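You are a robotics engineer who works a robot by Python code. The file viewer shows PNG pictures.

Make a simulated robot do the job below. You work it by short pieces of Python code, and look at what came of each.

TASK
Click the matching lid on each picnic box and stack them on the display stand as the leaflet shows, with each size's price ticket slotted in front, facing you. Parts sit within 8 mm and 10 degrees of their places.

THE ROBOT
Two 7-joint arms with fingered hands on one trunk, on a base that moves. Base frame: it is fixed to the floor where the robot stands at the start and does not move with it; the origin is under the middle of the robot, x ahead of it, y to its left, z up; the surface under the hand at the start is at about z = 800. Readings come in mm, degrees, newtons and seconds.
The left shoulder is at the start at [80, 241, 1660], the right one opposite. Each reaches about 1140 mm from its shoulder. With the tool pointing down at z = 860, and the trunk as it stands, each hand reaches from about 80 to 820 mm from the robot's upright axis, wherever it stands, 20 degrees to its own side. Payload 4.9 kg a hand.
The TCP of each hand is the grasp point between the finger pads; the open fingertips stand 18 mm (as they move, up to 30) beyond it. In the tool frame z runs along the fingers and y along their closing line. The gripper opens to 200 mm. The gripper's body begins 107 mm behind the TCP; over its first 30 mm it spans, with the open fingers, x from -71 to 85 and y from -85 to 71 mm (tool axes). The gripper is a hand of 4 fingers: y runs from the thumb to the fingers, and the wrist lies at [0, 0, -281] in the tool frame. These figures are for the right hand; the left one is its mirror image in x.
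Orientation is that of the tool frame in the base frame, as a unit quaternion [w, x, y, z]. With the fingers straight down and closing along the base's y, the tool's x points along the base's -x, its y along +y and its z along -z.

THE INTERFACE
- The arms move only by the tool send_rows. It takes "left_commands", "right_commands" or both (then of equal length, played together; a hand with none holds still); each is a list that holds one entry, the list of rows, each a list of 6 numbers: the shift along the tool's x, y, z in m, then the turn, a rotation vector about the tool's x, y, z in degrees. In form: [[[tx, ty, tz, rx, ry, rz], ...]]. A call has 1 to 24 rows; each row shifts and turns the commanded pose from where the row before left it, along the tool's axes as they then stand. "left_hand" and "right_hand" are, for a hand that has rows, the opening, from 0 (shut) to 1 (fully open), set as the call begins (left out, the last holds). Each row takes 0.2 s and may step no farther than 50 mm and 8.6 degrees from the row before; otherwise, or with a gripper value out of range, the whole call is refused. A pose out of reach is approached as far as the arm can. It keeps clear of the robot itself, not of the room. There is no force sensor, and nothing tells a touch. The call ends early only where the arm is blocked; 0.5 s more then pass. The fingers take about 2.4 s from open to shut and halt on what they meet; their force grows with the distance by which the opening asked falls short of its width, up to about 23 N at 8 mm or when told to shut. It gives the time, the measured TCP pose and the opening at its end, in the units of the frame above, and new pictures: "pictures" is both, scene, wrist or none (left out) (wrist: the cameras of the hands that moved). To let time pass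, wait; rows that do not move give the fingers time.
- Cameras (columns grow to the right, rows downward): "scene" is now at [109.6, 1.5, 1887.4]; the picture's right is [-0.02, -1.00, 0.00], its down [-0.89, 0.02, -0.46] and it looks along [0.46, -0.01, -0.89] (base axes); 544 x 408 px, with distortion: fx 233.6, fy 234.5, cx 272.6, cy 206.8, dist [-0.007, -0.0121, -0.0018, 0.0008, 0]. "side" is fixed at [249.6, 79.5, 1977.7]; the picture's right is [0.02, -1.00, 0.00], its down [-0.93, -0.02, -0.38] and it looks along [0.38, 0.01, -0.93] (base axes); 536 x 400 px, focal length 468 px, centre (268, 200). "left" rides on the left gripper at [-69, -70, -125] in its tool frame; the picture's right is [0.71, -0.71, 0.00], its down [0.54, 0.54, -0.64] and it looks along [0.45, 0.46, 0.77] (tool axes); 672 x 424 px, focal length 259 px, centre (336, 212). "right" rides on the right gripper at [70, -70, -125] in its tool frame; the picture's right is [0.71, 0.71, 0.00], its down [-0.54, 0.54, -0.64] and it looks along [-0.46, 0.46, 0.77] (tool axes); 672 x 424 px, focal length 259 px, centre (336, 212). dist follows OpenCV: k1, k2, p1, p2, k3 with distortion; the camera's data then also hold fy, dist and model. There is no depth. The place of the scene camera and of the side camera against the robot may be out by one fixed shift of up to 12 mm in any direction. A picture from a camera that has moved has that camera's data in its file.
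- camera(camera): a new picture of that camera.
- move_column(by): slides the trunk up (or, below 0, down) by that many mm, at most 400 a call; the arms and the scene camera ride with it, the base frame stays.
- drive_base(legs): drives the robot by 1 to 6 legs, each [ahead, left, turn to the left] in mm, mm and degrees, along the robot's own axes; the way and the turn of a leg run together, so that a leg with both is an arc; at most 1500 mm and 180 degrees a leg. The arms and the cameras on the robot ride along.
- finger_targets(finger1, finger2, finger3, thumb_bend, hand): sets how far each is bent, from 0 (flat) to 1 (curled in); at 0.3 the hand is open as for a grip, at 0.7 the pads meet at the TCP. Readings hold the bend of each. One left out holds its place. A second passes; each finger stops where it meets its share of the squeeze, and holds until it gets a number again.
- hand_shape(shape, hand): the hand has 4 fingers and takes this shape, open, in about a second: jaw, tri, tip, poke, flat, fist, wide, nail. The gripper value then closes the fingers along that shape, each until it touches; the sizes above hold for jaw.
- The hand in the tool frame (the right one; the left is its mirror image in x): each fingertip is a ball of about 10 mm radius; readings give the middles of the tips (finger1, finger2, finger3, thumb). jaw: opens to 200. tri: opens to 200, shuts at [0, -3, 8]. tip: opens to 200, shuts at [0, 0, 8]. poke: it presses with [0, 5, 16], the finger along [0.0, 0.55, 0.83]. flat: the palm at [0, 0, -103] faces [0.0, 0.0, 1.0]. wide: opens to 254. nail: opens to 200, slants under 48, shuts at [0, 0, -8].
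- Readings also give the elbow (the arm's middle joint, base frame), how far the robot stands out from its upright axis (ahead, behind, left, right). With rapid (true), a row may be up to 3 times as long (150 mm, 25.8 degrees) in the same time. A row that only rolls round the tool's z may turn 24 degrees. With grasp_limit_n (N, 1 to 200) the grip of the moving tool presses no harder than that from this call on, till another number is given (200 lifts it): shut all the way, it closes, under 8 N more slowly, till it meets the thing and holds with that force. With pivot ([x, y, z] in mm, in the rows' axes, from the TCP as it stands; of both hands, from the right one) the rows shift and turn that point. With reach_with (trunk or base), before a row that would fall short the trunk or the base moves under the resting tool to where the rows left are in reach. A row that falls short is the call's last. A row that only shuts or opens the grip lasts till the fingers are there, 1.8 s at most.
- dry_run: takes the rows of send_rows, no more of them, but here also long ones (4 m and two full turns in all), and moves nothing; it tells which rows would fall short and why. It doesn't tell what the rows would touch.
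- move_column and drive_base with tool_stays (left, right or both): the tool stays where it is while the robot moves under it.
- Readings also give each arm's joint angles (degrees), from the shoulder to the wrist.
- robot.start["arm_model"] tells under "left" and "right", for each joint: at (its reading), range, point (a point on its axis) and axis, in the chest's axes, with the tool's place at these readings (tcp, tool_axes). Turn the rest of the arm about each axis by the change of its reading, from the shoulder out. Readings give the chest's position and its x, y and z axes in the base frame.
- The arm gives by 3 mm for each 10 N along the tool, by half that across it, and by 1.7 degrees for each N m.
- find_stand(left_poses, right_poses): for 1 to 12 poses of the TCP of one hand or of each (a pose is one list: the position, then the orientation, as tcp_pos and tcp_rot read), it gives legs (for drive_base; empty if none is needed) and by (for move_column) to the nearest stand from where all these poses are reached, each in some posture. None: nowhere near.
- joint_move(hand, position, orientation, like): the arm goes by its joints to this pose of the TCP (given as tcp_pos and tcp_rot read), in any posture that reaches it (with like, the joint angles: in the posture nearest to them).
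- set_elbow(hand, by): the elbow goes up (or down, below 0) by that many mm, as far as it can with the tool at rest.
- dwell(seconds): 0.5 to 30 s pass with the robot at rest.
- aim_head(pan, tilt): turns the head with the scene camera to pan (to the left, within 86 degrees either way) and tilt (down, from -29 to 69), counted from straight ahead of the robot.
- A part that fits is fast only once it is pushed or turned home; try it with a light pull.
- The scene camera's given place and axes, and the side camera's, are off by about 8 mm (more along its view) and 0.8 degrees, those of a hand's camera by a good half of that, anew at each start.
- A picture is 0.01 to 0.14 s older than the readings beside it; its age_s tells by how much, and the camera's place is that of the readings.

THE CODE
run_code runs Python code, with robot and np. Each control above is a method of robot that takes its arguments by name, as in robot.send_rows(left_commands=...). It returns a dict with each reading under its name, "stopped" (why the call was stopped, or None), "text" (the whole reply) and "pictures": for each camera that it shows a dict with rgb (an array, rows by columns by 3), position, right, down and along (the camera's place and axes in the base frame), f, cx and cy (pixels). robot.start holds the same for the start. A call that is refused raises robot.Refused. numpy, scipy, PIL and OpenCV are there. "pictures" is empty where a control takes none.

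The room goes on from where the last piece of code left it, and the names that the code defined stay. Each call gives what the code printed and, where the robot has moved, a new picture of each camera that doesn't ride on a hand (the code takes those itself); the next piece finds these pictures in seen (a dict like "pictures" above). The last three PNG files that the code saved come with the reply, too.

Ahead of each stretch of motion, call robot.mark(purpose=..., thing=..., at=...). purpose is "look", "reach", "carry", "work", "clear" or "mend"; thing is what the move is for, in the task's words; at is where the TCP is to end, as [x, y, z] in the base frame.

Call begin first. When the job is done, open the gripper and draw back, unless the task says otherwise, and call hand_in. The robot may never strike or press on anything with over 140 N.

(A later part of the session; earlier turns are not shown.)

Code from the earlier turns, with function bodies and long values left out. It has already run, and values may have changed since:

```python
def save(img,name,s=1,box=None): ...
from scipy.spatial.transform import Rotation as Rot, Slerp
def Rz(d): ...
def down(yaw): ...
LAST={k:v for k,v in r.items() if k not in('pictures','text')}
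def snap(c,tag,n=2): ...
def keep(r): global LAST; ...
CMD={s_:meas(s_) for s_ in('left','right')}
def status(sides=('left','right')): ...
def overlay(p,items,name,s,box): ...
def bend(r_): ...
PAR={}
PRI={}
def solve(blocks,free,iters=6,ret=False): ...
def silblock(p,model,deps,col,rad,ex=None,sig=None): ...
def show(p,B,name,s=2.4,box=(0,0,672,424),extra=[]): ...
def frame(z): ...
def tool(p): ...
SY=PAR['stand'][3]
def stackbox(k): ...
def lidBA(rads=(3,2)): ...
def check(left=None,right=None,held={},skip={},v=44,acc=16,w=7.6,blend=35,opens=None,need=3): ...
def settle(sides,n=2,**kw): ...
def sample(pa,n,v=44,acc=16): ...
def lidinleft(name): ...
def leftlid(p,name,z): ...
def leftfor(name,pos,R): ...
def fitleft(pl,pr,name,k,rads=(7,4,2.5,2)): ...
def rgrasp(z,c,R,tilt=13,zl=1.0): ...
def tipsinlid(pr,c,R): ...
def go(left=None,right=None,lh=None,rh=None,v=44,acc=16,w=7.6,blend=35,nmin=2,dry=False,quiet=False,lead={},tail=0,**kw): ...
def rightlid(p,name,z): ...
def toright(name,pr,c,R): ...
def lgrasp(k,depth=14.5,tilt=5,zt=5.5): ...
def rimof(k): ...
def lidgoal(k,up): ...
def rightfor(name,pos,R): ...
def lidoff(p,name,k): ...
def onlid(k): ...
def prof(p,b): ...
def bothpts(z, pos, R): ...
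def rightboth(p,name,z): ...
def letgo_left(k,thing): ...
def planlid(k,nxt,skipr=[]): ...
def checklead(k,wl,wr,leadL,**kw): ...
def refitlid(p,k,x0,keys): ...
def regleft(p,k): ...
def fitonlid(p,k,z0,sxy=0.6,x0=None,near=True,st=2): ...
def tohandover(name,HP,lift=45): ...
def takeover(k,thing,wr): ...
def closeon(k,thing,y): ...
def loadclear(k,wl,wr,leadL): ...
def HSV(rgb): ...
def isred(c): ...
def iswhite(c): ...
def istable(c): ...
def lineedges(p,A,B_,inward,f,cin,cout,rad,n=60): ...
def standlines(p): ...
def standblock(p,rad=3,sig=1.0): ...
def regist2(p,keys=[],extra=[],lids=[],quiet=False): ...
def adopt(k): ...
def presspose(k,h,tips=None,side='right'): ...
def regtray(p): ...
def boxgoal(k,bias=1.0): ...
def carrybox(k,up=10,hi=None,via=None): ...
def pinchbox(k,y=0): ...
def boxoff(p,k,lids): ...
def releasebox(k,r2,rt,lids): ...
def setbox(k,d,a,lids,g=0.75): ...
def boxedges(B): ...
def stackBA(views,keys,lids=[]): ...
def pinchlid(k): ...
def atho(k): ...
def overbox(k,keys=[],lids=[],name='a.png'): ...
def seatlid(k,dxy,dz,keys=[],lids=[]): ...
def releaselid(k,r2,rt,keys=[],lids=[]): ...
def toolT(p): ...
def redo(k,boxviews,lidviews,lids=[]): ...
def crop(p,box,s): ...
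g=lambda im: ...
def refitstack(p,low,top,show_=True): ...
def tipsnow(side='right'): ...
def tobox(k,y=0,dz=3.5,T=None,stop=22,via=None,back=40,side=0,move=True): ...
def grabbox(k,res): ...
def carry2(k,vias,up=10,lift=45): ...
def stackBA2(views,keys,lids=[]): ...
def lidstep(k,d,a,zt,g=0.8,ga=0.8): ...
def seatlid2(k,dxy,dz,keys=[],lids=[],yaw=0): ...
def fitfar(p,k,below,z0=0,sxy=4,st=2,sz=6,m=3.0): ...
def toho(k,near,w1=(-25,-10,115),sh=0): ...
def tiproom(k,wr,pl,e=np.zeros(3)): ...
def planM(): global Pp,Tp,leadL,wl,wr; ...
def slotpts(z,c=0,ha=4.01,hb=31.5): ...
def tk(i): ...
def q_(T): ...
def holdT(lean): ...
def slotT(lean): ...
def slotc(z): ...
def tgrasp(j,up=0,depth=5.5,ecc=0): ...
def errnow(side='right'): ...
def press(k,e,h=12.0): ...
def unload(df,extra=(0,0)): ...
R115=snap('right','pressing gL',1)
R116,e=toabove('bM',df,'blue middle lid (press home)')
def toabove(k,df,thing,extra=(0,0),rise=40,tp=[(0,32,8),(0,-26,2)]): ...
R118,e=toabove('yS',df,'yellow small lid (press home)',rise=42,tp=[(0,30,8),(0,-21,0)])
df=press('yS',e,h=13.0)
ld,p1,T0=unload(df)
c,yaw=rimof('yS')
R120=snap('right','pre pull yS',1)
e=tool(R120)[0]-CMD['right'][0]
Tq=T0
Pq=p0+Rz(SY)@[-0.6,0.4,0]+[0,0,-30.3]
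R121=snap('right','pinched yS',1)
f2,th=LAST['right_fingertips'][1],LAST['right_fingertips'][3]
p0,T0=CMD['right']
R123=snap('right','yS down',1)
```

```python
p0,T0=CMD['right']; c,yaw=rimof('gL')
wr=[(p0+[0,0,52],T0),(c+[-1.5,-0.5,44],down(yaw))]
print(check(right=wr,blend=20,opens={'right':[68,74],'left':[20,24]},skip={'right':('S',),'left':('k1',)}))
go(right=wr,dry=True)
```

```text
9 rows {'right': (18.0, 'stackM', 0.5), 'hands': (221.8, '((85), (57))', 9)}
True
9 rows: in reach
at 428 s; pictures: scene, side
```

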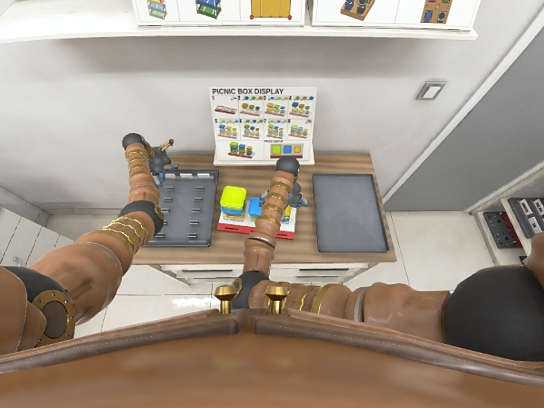

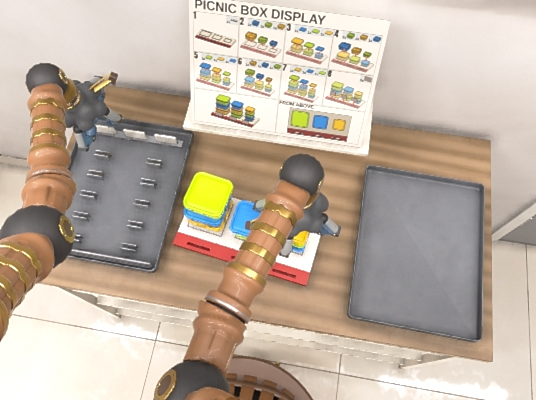

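```python
keep(robot.finger_targets(finger2=bend(68),thumb_bend=bend(68),hand='right'))
robot.mark(purpose='work',thing='green large lid (light pull)',at=(c+[0,0,12]).round().tolist())
go(right=wr,blend=20,tail=1)
R124=snap('right','pre pull gL',1); refitstack(R124,['bL'],'gL'); _=tipsinlid(R124,PAR['ol_gL'][:3],Rz(SY-90)); e=tool(R124)[0]-CMD['right'][0]; print('tool-cmd',e)
```

```text
right t 431.0 pos [682.6 232.5 987. ] err [ 3.11  0.7  -2.01] rot err [-0.5  -0.09  0.1 ] w 75.7 fingers bend [0.75, 0.46, 0.75, 0.46] 
   tips [[34.9, 0.0, -38.6], [-0.6, 68.7, 8.2], [-34.7, 0.3, -38.9], [0.9, -70.7, 7.4]] q [-79.3, 51.7, 85.2, 75.1, -52.2, -84.1, 11.6] chest z 1610.4
dv [ 0.73 -0.32 -0.14 -0.04 -0.06  0.04] +- [0.39 0.57 0.59] [(74, 0.09)]
bL moved [ 0.47 -0.14  0.02] +- [0.08 0.08 0.18] 126
bL off its frame by [ 0.15 -1.6  43.99 -0.06]
lid on box gL [-1.16 -1.38  0.96 -0.02 -0.25  0.51] +- [0.74 2.19 1.88 1.7  1.98 1.69] 13 1.15
gL off its frame by [-1.81 -1.63 88.14 -0.16]
lid in right [-2.2  -4.42 40.66] [ 0.28  0.46 -0.1 ] tips in lid [array([-1.74, 72.96, 32.8 ]), array([ -3.48, -66.44,  32.91])]
tool-cmd [ 5.11  0.28 -2.38]
at 431 s; pictures: scene, side, a.png
```

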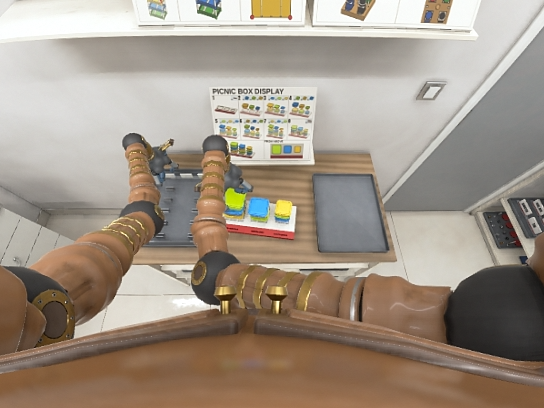

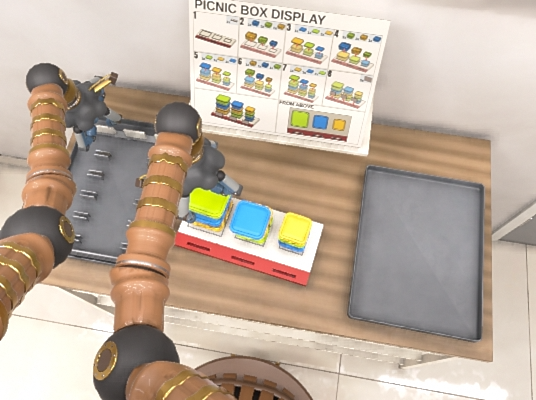

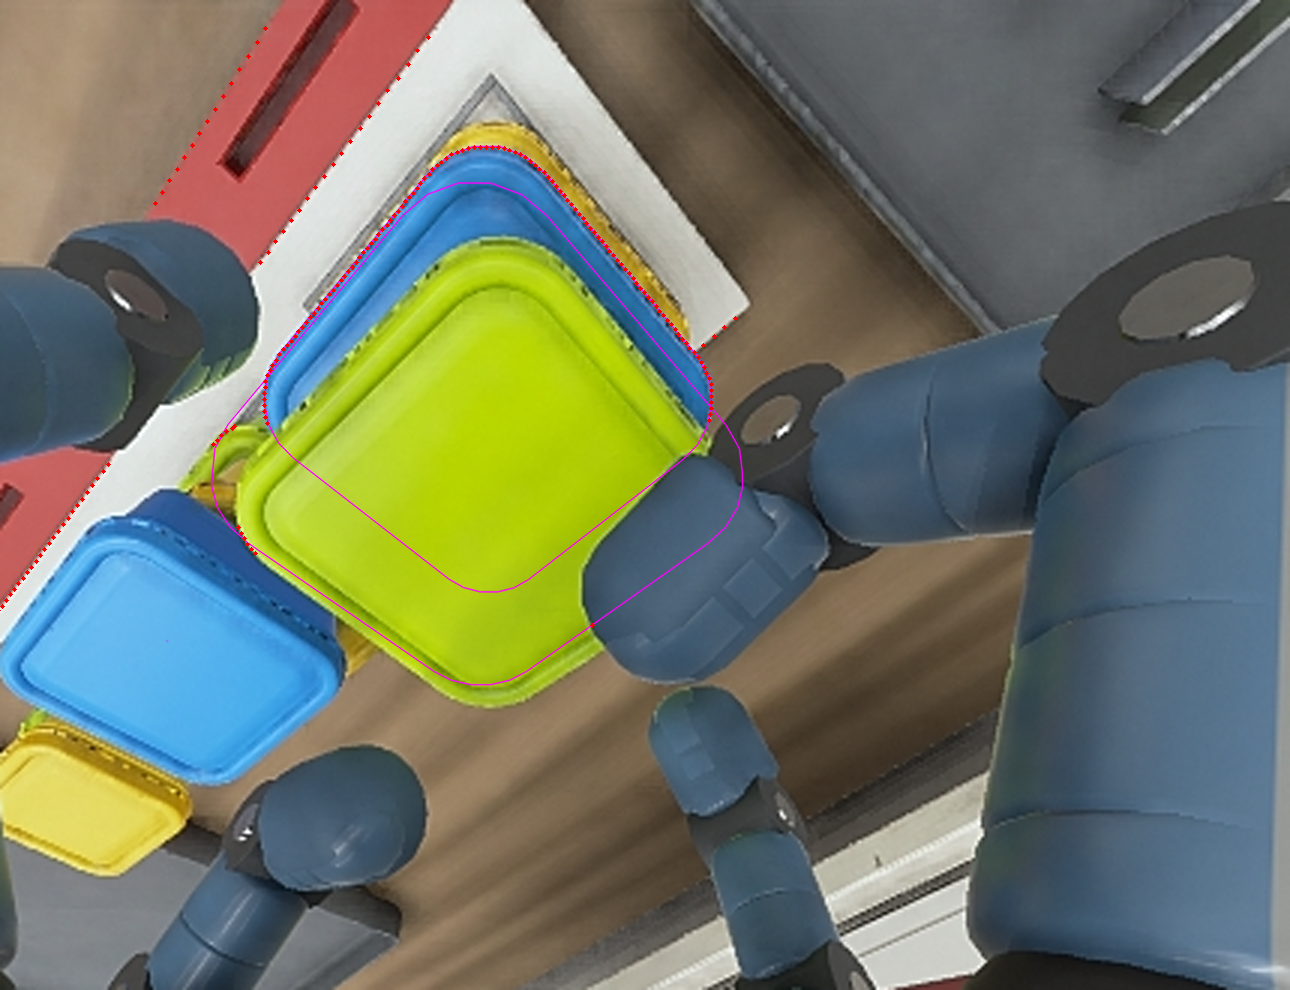

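```python
uv=np.array([[510,236],[237,510],[490,707]])/3+[170,0]
c,yaw=rimof('gL')
def widefit(p,k,x0,rads=(6,4,3,2,2)):
    PAR['ol_'+k]=np.array(x0,float); PRI['ol_'+k]=(PAR['ol_'+k].copy(),np.array([10,10,1.0,5,1,1]))
    for rad in rads:
        b=silblock(p,lambda:onlid(k),['ol_'+k],k[0],rad); sd=solve([b],['ol_'+k],6)
    print(p['tag'],k,PAR['ol_'+k]-np.r_[frame(k[1])[:2],rimof(k)[0][2],SY,0,0],'+-',sd['ol_'+k],len(b[0].e),np.median(np.abs(b[0]())).round(2)); return b
b=widefit(R124,'gL',np.r_[c+[10,-3,0],yaw,0,0]); x124=PAR['ol_gL'].copy()
show(R124,[b],'a.png',3,(170,0,600,330))
b=widefit(R116,'gL',x124); show(R116,[b],'b.png',2)
b=widefit(R115,'gL',np.r_[c,yaw,0,0]); show(R115,[b],'c.png',2)
PAR['ol_gL']=x124.copy()
```

```text
pre pull gL gL [ 5.8  -8.17  0.52 -1.86  0.17  0.11] +- [0.13 0.15 0.45 0.18 0.47 0.3 ] 153 0.02
over lid bM gL [ 4.26 -8.12  0.6  -2.6  -0.16  0.25] +- [0.36 0.2  0.75 0.31 0.87 0.61] 79 0.43
pressing gL gL [ 0.66 -0.43 -0.88 -0.04  0.56  0.84] +- [0.12 0.15 0.47 0.18 0.47 0.25] 170 0.01
at 431 s; pictures: a.png, b.png, c.png
```

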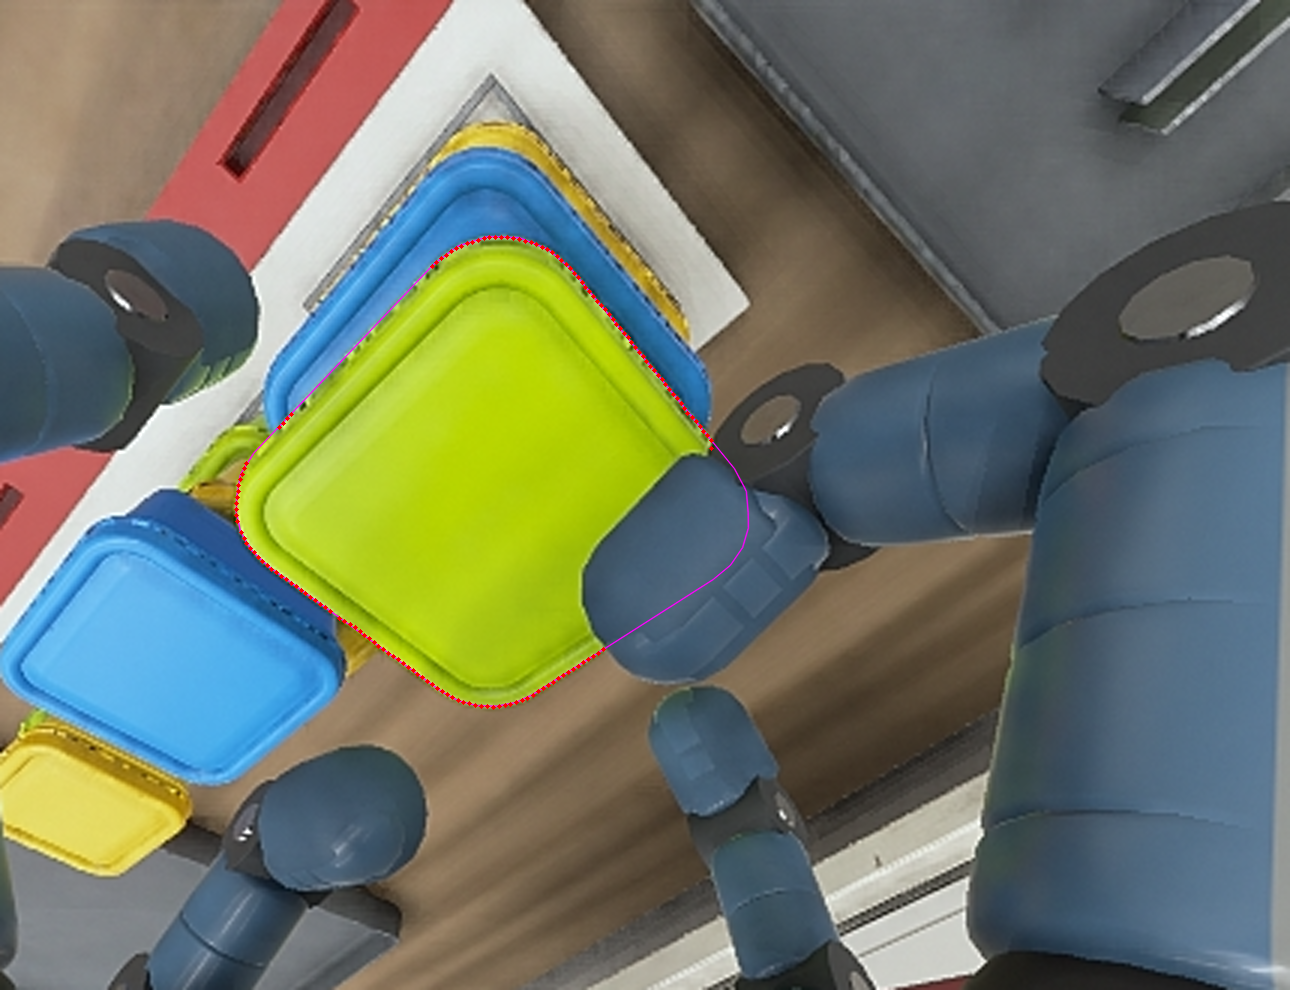

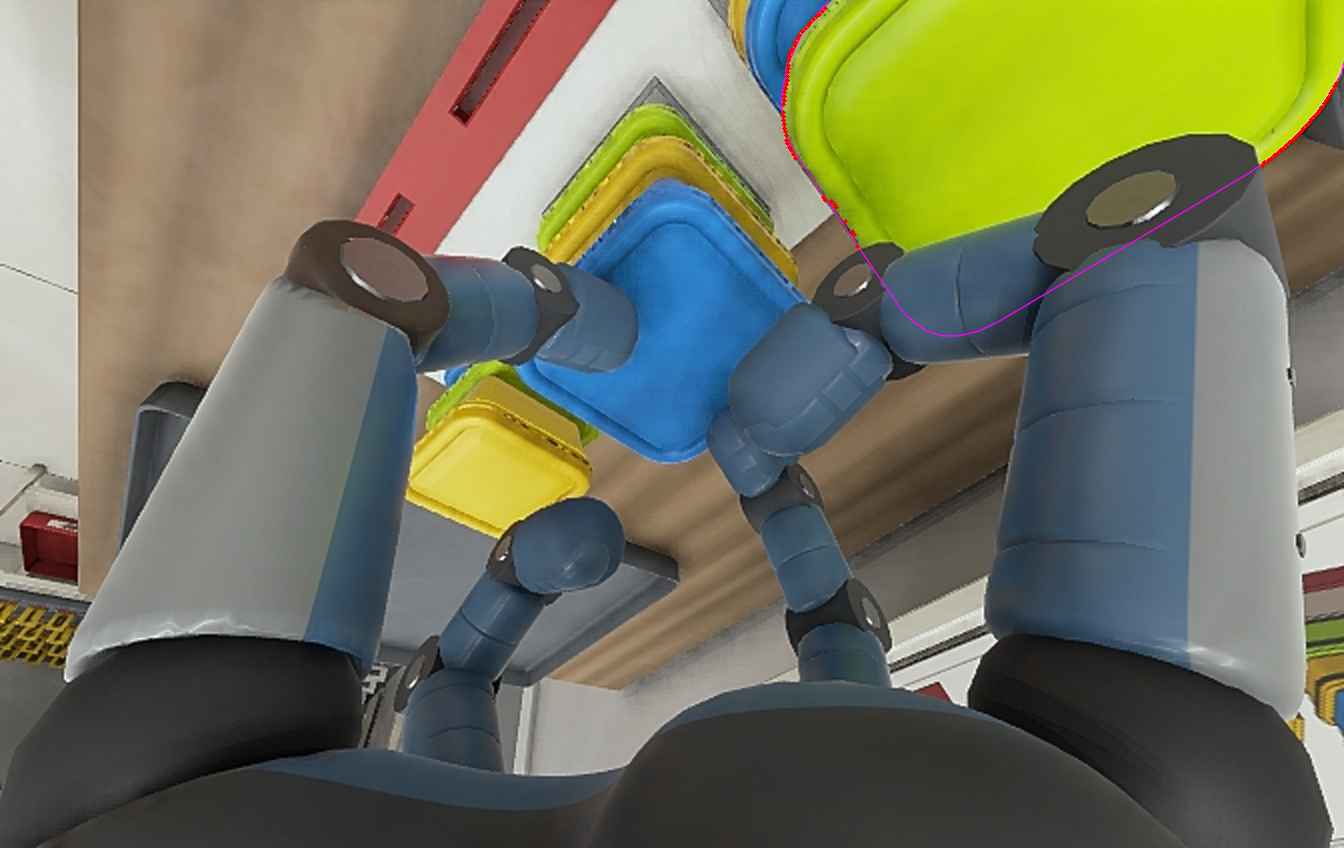

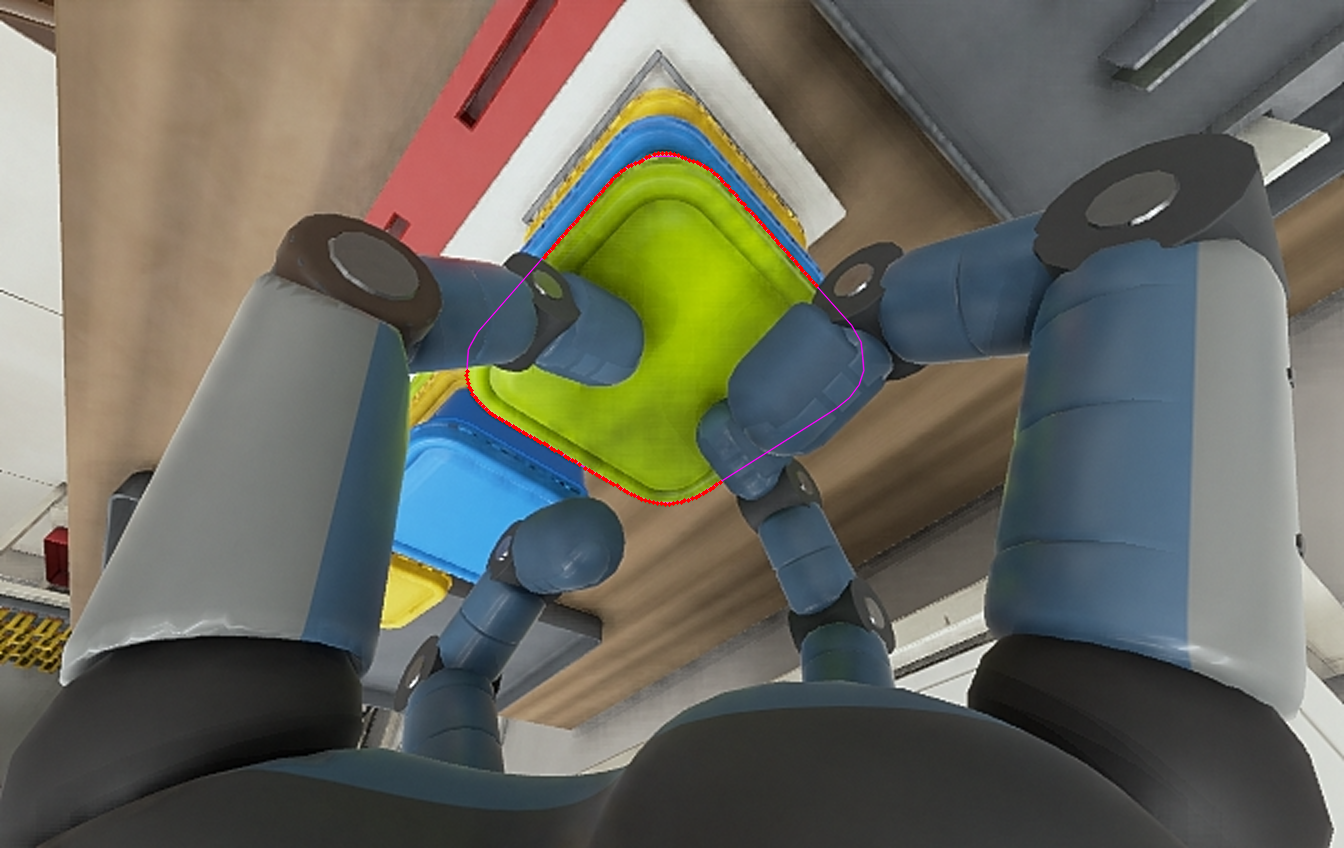

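```python
adopt('gL')
c,yaw=rimof('bM')
b=fitfar(R124,'bM',[],sz=1.0); show(R124,[b],'a.png',4,(120,120,380,330))
PAR['ol_bM'][:2]=c[:2]+[-4,0]
for p in (R118,R120,R123):
    b=widefit(p,'bM',np.r_[c+[-4,0,0],yaw,0,0]); 
show(R123,[b],'b.png',2)
_=tipsinlid(R124,PAR['ol_gL'][:3],Rz(PAR['ol_gL'][3]-90))
```

```text
gL off its frame by [ 5.8  -8.17 88.14 -1.86]
lid bM off frame / over rim [-17.22   5.98  -0.3    0.28  -0.26   0.15] +- [0.14 0.44 0.42 0.35 0.41 0.38] 115 0.05
over lid yS bM [-8.88  1.74  0.33  0.68 -0.16 -0.43] +- [1.05 0.37 0.95 0.34 0.99 0.93] 46 0.33
pre pull yS bM [-18.     4.16   0.09   0.49   0.01  -0.08] +- [0.21 0.11 0.6  0.19 0.4  0.79] 176 0.03
yS down bM [-18.29   4.57  -0.88   0.74  -0.04   0.3 ] +- [0.17 0.12 0.64 0.2  0.7  0.78] 128 0.13
lid in right [-6.2   4.79 41.18] [0.28 0.46 1.77] tips in lid [array([-7.83, 63.54, 33.24]), array([ -5.03, -75.84,  33.35])]
at 431 s; pictures: a.png, b.png
```

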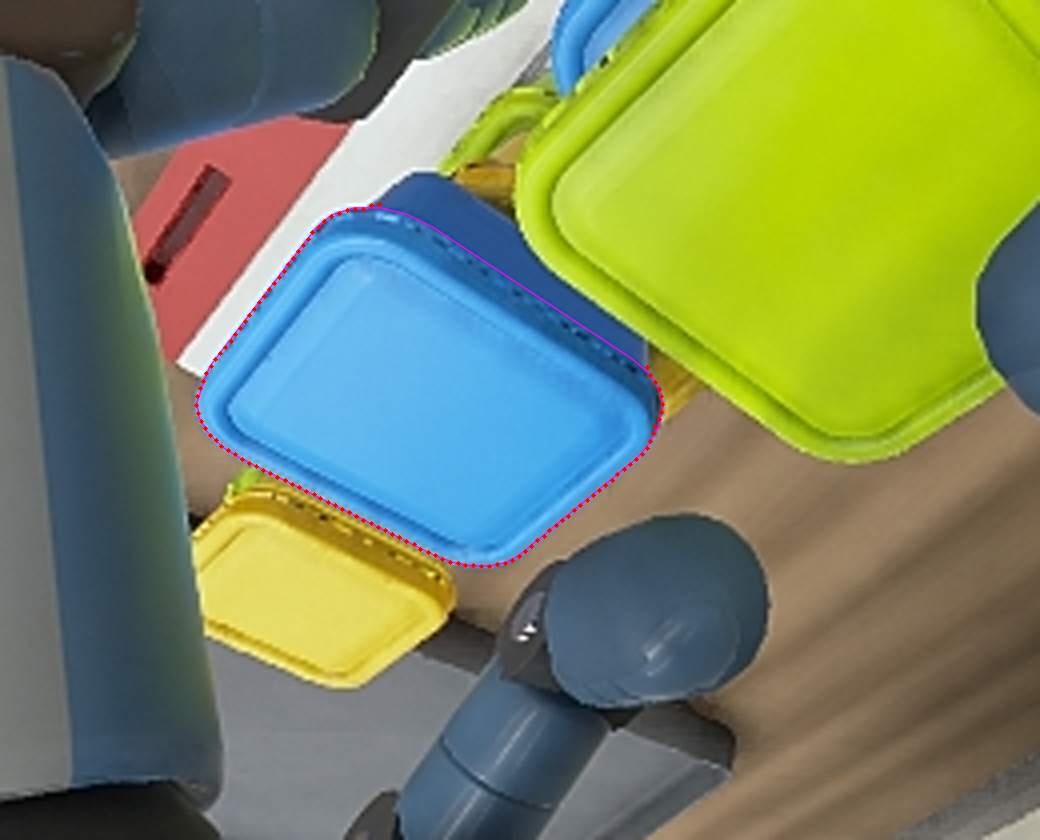

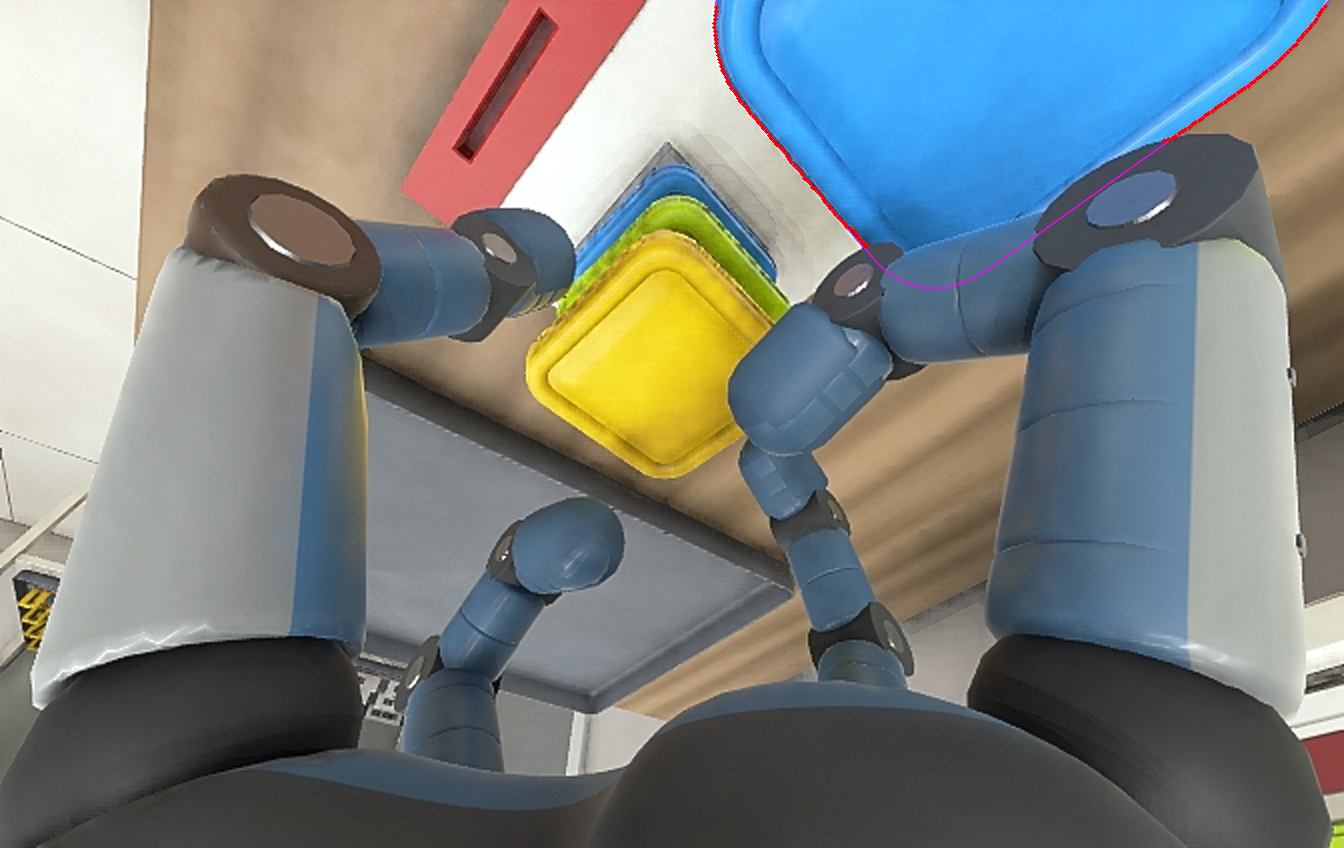

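```python
PAR['ol_bM']=np.r_[frame('M')[:2]+[-17.8,4.5],rimof('bM')[0][2],SY+0.5,0,0]; adopt('bM')
def centreon(p,k,dz=10.3):
    O,T=tool(p); x=PAR['ol_'+k]; p0,T0=CMD['right']
    Td=down(x[3]); dyaw=np.degrees(Rot.from_matrix(Td@T.T).as_rotvec())[2]
    return p0+np.r_[x[:2]-O[:2],rimof(k)[0][2]+dz-O[2]],Rz(dyaw)@T0
Pq,Tq=centreon(R124,'gL',10.8); p0,T0=CMD['right']; print(Pq-p0)
robot.mark(purpose='mend',thing='green large box (light pull, back to centre)',at=Pq.round().tolist())
go(right=[(Pq+[0,0,22],Tq),(Pq+[0.5,-0.3,-0.5],Tq)],v=14,acc=8,blend=6,tail=1)
R125=snap('right','round gL',1); B=regist2(R125,[]); b=fitonlid(R125,'gL',0,sxy=2,near=False); _=tipsinlid(R125,PAR['ol_gL'][:3],Rz(PAR['ol_gL'][3]-90)); show(R125,B+[b],'a.png',2)
```

```text
bM off its frame by [-17.8    4.5   80.21   0.5 ]
[  2.83  -7.71 -30.82]
right t 432.9 pos [683.7 224.5 955.9] err [ 0.87  0.71 -1.79] rot err [-0.16  0.03  0.22] w 75.7 fingers bend [0.75, 0.46, 0.75, 0.46] 
   tips [[34.9, 0.0, -38.6], [-0.6, 68.7, 8.2], [-34.7, 0.3, -38.9], [0.9, -70.7, 7.4]] q [-77.9, 50.5, 86.5, 72.0, -51.3, -80.9, 13.2] chest z 1611.9
dv [ 0.39  0.12 -0.18  0.01 -0.03  0.04] +- [0.35 0.34 0.58] [(88, 0.08)]
lid on box gL [-0.09  0.19 -0.2  -0.09  0.31 -0.01] +- [0.1  0.11 0.35 0.15 0.41 0.21] 170 0.18
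lid in right [ 0.77  1.91 10.78] [0.23 0.13 0.18] tips in lid [array([ 1.15, 66.78,  2.84]), array([  0.09, -72.62,   3.09])]
at 433 s; pictures: scene, side, a.png
```

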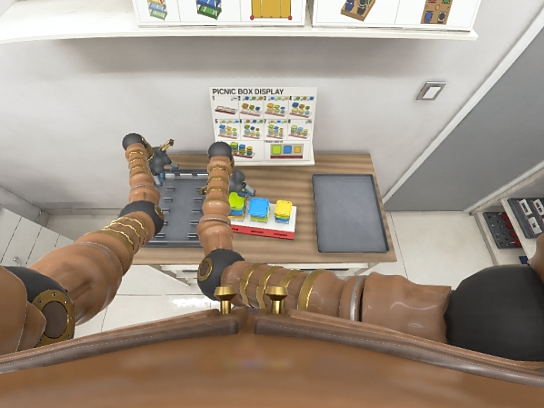

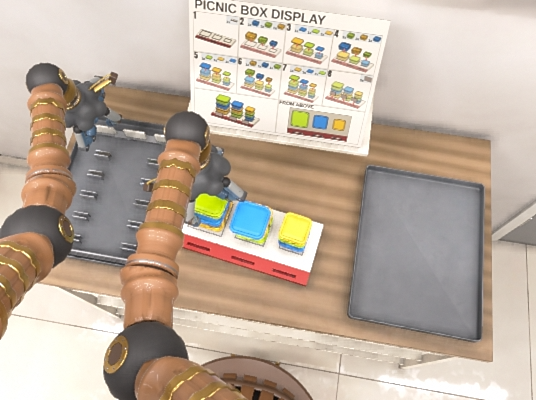

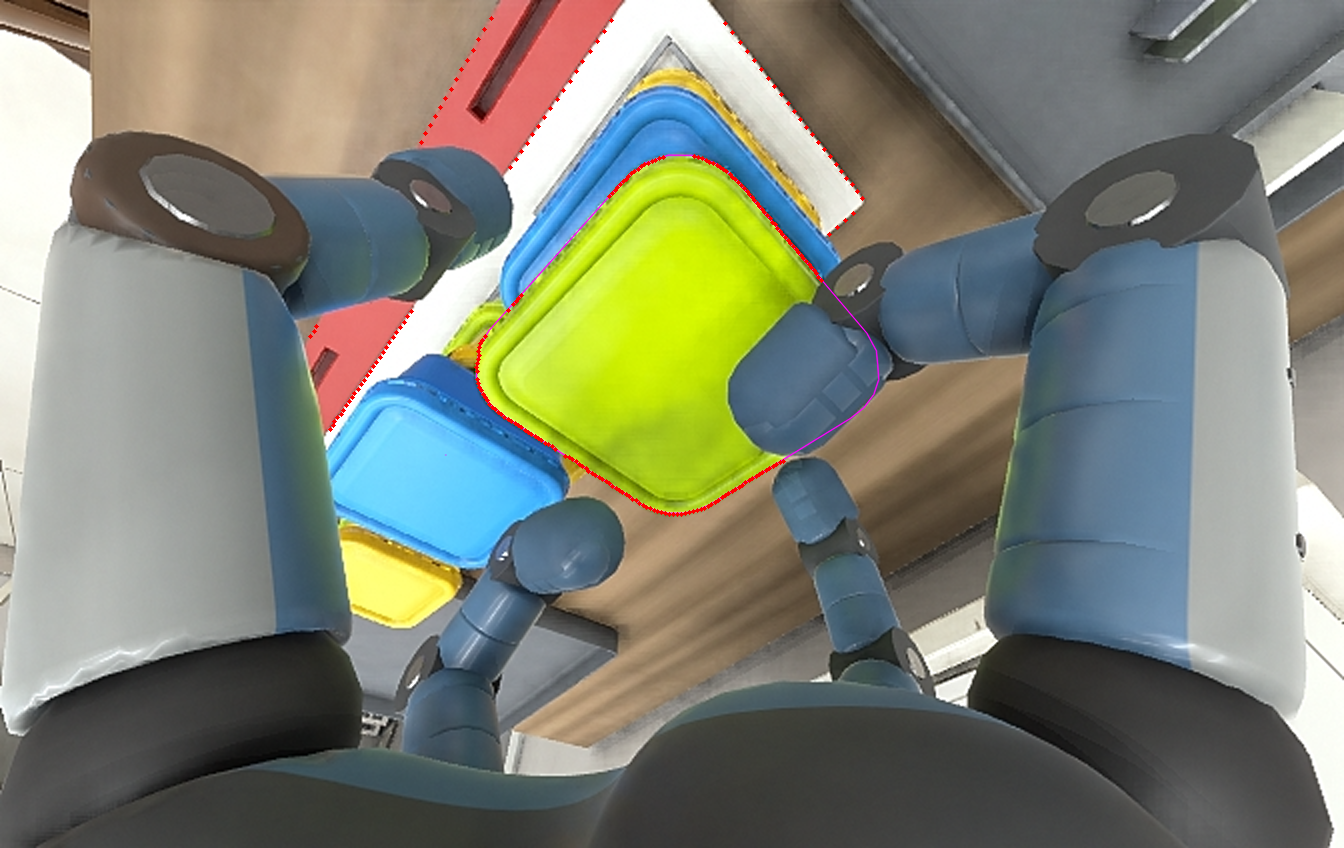

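```python
def pulllid(k,half,r2,rt,lift=14):
    Pq,Tq=CMD['right']
    keep(robot.finger_targets(finger2=bend(r2),thumb_bend=bend(rt),hand='right')); status(['right'])
    f2,th=LAST['right_fingertips'][1],LAST['right_fingertips'][3]; hw=(f2[1]-th[1])/2; print('half width',hw)
    if abs(hw-half)>1.3:
        t_=tipsnow(); hw=(t_[1][1]-t_[3][1])/2; print('again',t_,hw)
    if abs(hw-half)>1.3:
        p=snap('right','pinched '+k,1); save(p['rgb'],'b.png',5,(200,50,450,290)); return None
    go(right=[(Pq+[0,0,lift],Tq)],v=12,acc=7)
    p=snap('right','pull '+k,1)
    B=regist2(p,[]); b=fitonlid(p,k,lift-1,sxy=3,near=False); _=tipsinlid(p,PAR['ol_'+k][:3],Rz(PAR['ol_'+k][3]-90))
    x=PAR['ol_'+k]; Rl=Rot.from_rotvec(np.radians([x[4],x[5],0])).as_matrix()@Rz(x[3]-90); toright('r_'+k,p,x[:3],Rl)
    print('off frame',x[:2]-frame(k[1])[:2],x[3]-SY)
    overlay(p,[('hull',stackbox(k)),('hull',rightboth(p,'r_'+k,k[1]))],'a.png',4,(190,40,470,290)); save(p['rgb'],'b.png',4,(190,40,470,290)); return p
R126=pulllid('gL',58.05,52.5,55.0)
```

```text
right t 434.1 pos [684.2 224.3 955.8] err [ 1.37  0.51 -1.89] rot err [-0.25 -0.04  0.22] w 64.5 fingers bend [0.75, 0.49, 0.75, 0.52] 
   tips [[34.9, 0.0, -38.6], [-0.2, 61.6, 8.9], [-34.7, 0.3, -38.9], [0.4, -53.3, 8.0]] q [-77.7, 50.5, 86.5, 71.9, -51.4, -80.9, 13.3] chest z 1611.9
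half width 57.45
right t 435.1 pos [683.7 224.8 970.7] err [ 0.87  1.01 -0.99] rot err [-0.25 -0.04  0.22] w 63.2 fingers bend [0.75, 0.49, 0.75, 0.52] 
   tips [[34.9, 0.0, -38.6], [-0.1, 62.9, 9.3], [-34.7, 0.3, -38.9], [-0.9, -52.9, 8.2]] q [-78.5, 50.9, 86.2, 73.9, -51.5, -82.4, 12.7] chest z 1611.8
dv [ 0.48  0.54 -0.29  0.05 -0.04  0.04] +- [0.36 0.36 0.59] [(83, 0.1)]
lid on box gL [ 0.3   0.31 14.37 -0.07  0.35  0.68] +- [0.48 1.04 0.6  0.76 0.68 1.11] 106 0.03
lid in right [0.6 3.2 9.7] [0.2  0.16 0.19] tips in lid [array([ 0.49, 59.7 ,  0.61]), array([  1.68, -56.1 ,   1.31])]
off frame [ 6.1  -7.86] -1.9364940058847964
at 435 s; pictures: scene, side, a.png, b.png
```

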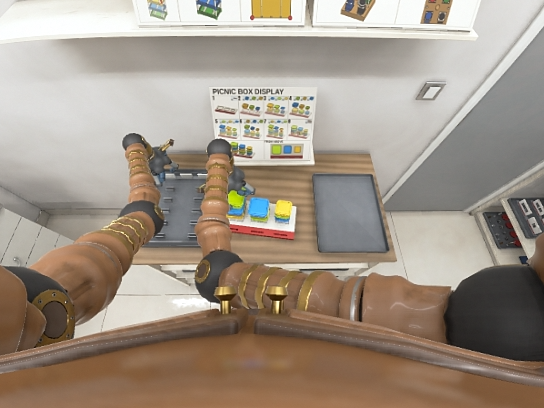

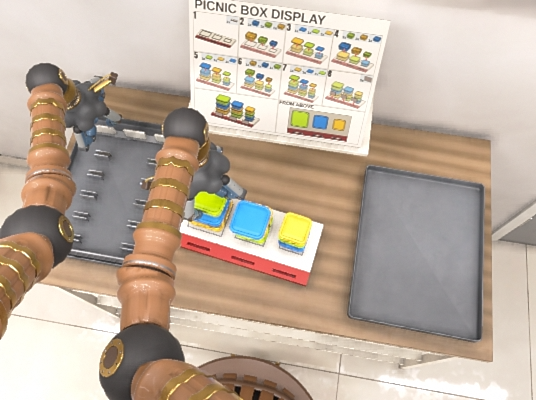

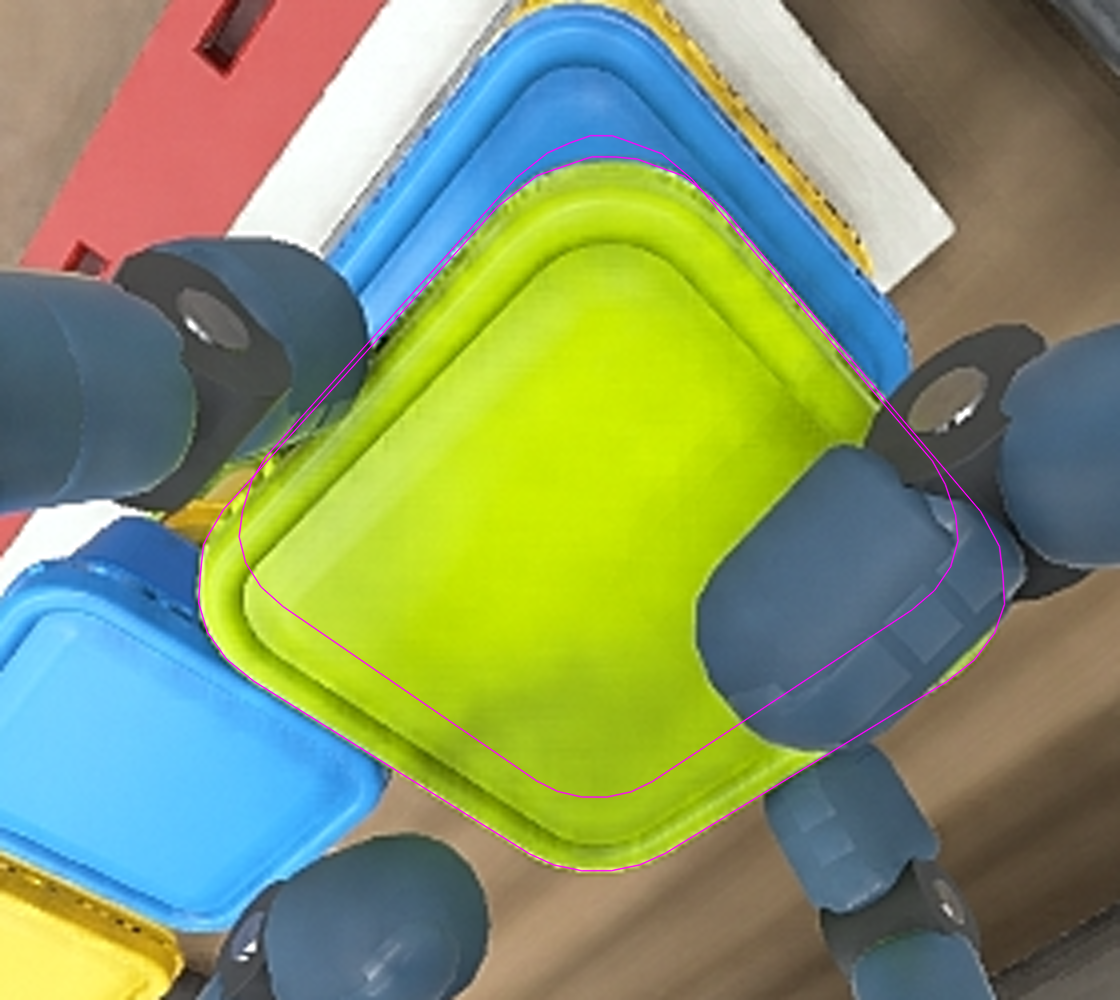

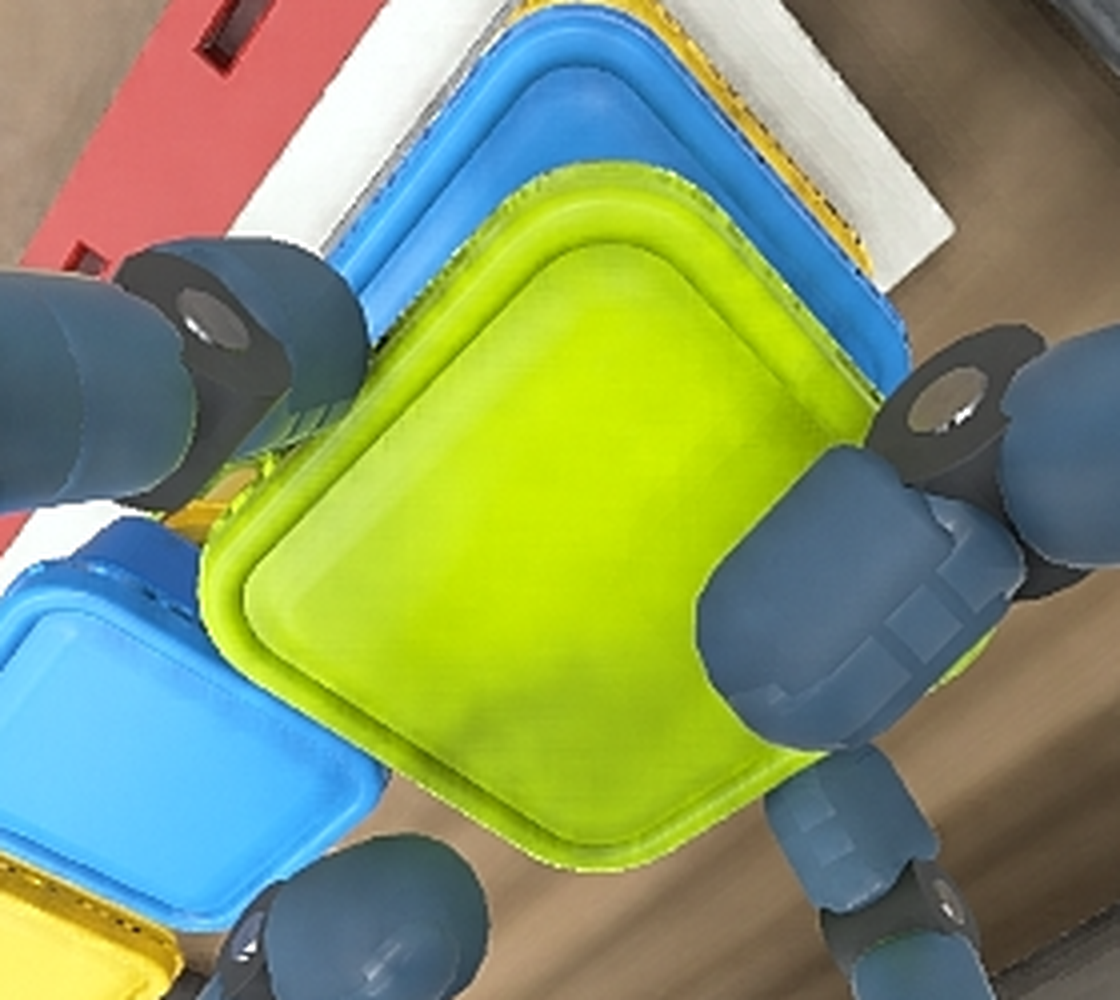

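```python
p0,T0=CMD['right']; s=np.array([-5.6,7.6,0]); T1=Rz(1.9)@T0
robot.mark(purpose='mend',thing='green large box (set down centred)',at=(p0+s+[0,0,-14.5]).round().tolist())
go(right=[(p0+s+[0,0,-4],T1),(p0+s+[0,0,-14.3],T1)],v=12,acc=6,tail=1,blend=3)
R127=snap('right','gL down',1); B=regist2(R127,[]); b=widefit(R127,'gL',np.r_[frame('L')[:2],rimof('gL')[0][2],SY,0,0],rads=(4,3,2)); show(R127,B+[b],'a.png',2)
_=tipsinlid(R127,PAR['ol_gL'][:3],Rz(PAR['ol_gL'][3]-90))
```

```text
right t 436.1 pos [678.  231.5 956.1] err [ 0.77  0.11 -1.29] rot err [-0.39  0.14  0.13] w 63.2 fingers bend [0.75, 0.49, 0.75, 0.52] 
   tips [[34.9, 0.0, -38.6], [-0.1, 62.9, 9.3], [-34.7, 0.3, -38.9], [-0.9, -52.9, 8.2]] q [-78.7, 50.0, 86.0, 72.0, -50.9, -81.4, 12.5] chest z 1611.9
dv [ 0.09 -0.03 -0.13  0.   -0.01 -0.01] +- [0.37 0.58 0.58] [(58, 0.1)]
gL down gL [ 1.91 -0.89  0.3   0.14  0.46  0.73] +- [0.09 0.1  0.24 0.16 0.27 0.19] 187 0.02
lid in right [1.34 3.59 9.89] [-0.05  0.44 -0.04] tips in lid [array([ 1.48, 59.31,  0.55]), array([  2.19, -56.49,   1.75])]
at 436 s; pictures: scene, side, a.png
```

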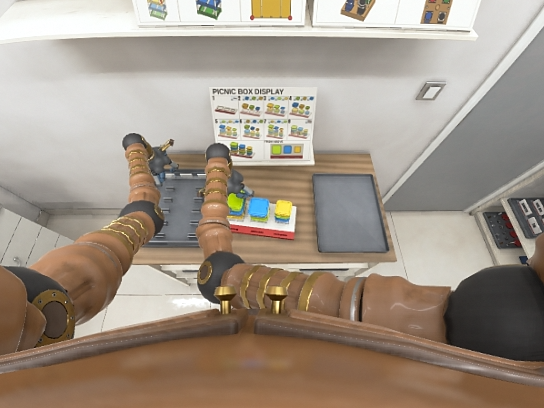

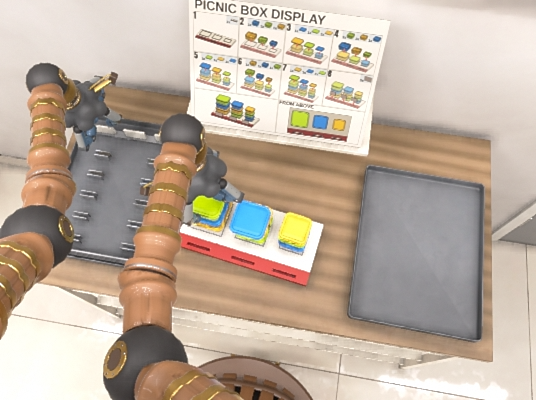

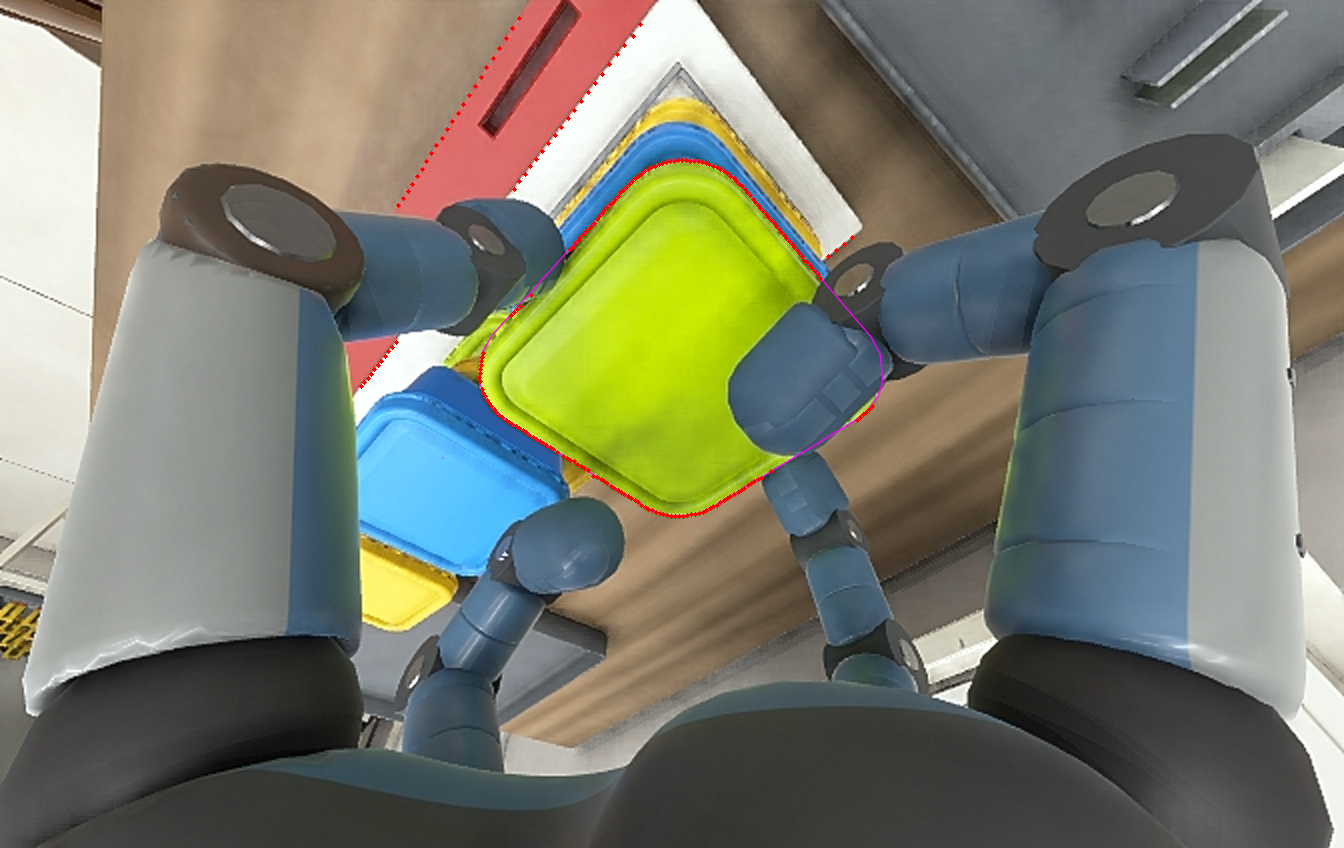

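```python
p0,T0=CMD['right']; adopt('gL')
robot.mark(purpose='clear',thing='green large box',at=(p0+[0,0,34]).round().tolist())
keep(robot.finger_targets(finger2=bend(69),thumb_bend=bend(61),hand='right')); status(['right'])
p=snap('right','gL free',1); B=regist2(p,[]); b=widefit(p,'gL',PAR['ol_gL'],rads=(4,3,2)); adopt('gL'); _=tipsinlid(p,PAR['ol_gL'][:3],Rz(PAR['ol_gL'][3]-90))
t_=[x for x in _]
c,yaw=rimof('bM'); wr=[(p0+[0,0,36],T0),(c+[-1.5,-0.8,56],down(yaw)),(c+[-1.5,-0.8,44],down(yaw))]
print(check(right=wr,blend=12,skip={'right':('L',)}))
```

```text
gL off its frame by [ 1.91 -0.89 88.14  0.14]
right t 437.2 pos [678.  231.3 955.9] err [ 0.77 -0.09 -1.49] rot err [-0.39  0.14  0.13] w 70.7 fingers bend [0.75, 0.46, 0.75, 0.49] 
   tips [[34.9, 0.0, -38.6], [0.1, 69.1, 7.9], [-34.7, 0.3, -38.9], [0.3, -63.2, 7.8]] q [-78.7, 50.0, 86.0, 72.0, -50.9, -81.3, 12.5] chest z 1611.9
dv [ 0.06 -0.02 -0.14  0.   -0.01 -0.03] +- [0.37 0.58 0.59] [(62, 0.14)]
gL free gL [ 0.87 -0.63 -0.17  0.06  0.07  0.12] +- [0.08 0.1  0.31 0.15 0.35 0.19] 204 0.02
gL off its frame by [ 0.87 -0.63 88.14  0.06]
lid in right [ 1.4   2.63 10.11] [-0.06  0.42 -0.02] tips in lid [array([ 1.31, 66.47,  2.15]), array([  1.06, -65.82,   2.38])]
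6 rows {'right': (22.4, 'stackM', 6), 'hands': (220.1, '((85), (57))', 0.5)}
True
at 437 s; pictures: scene, side
```

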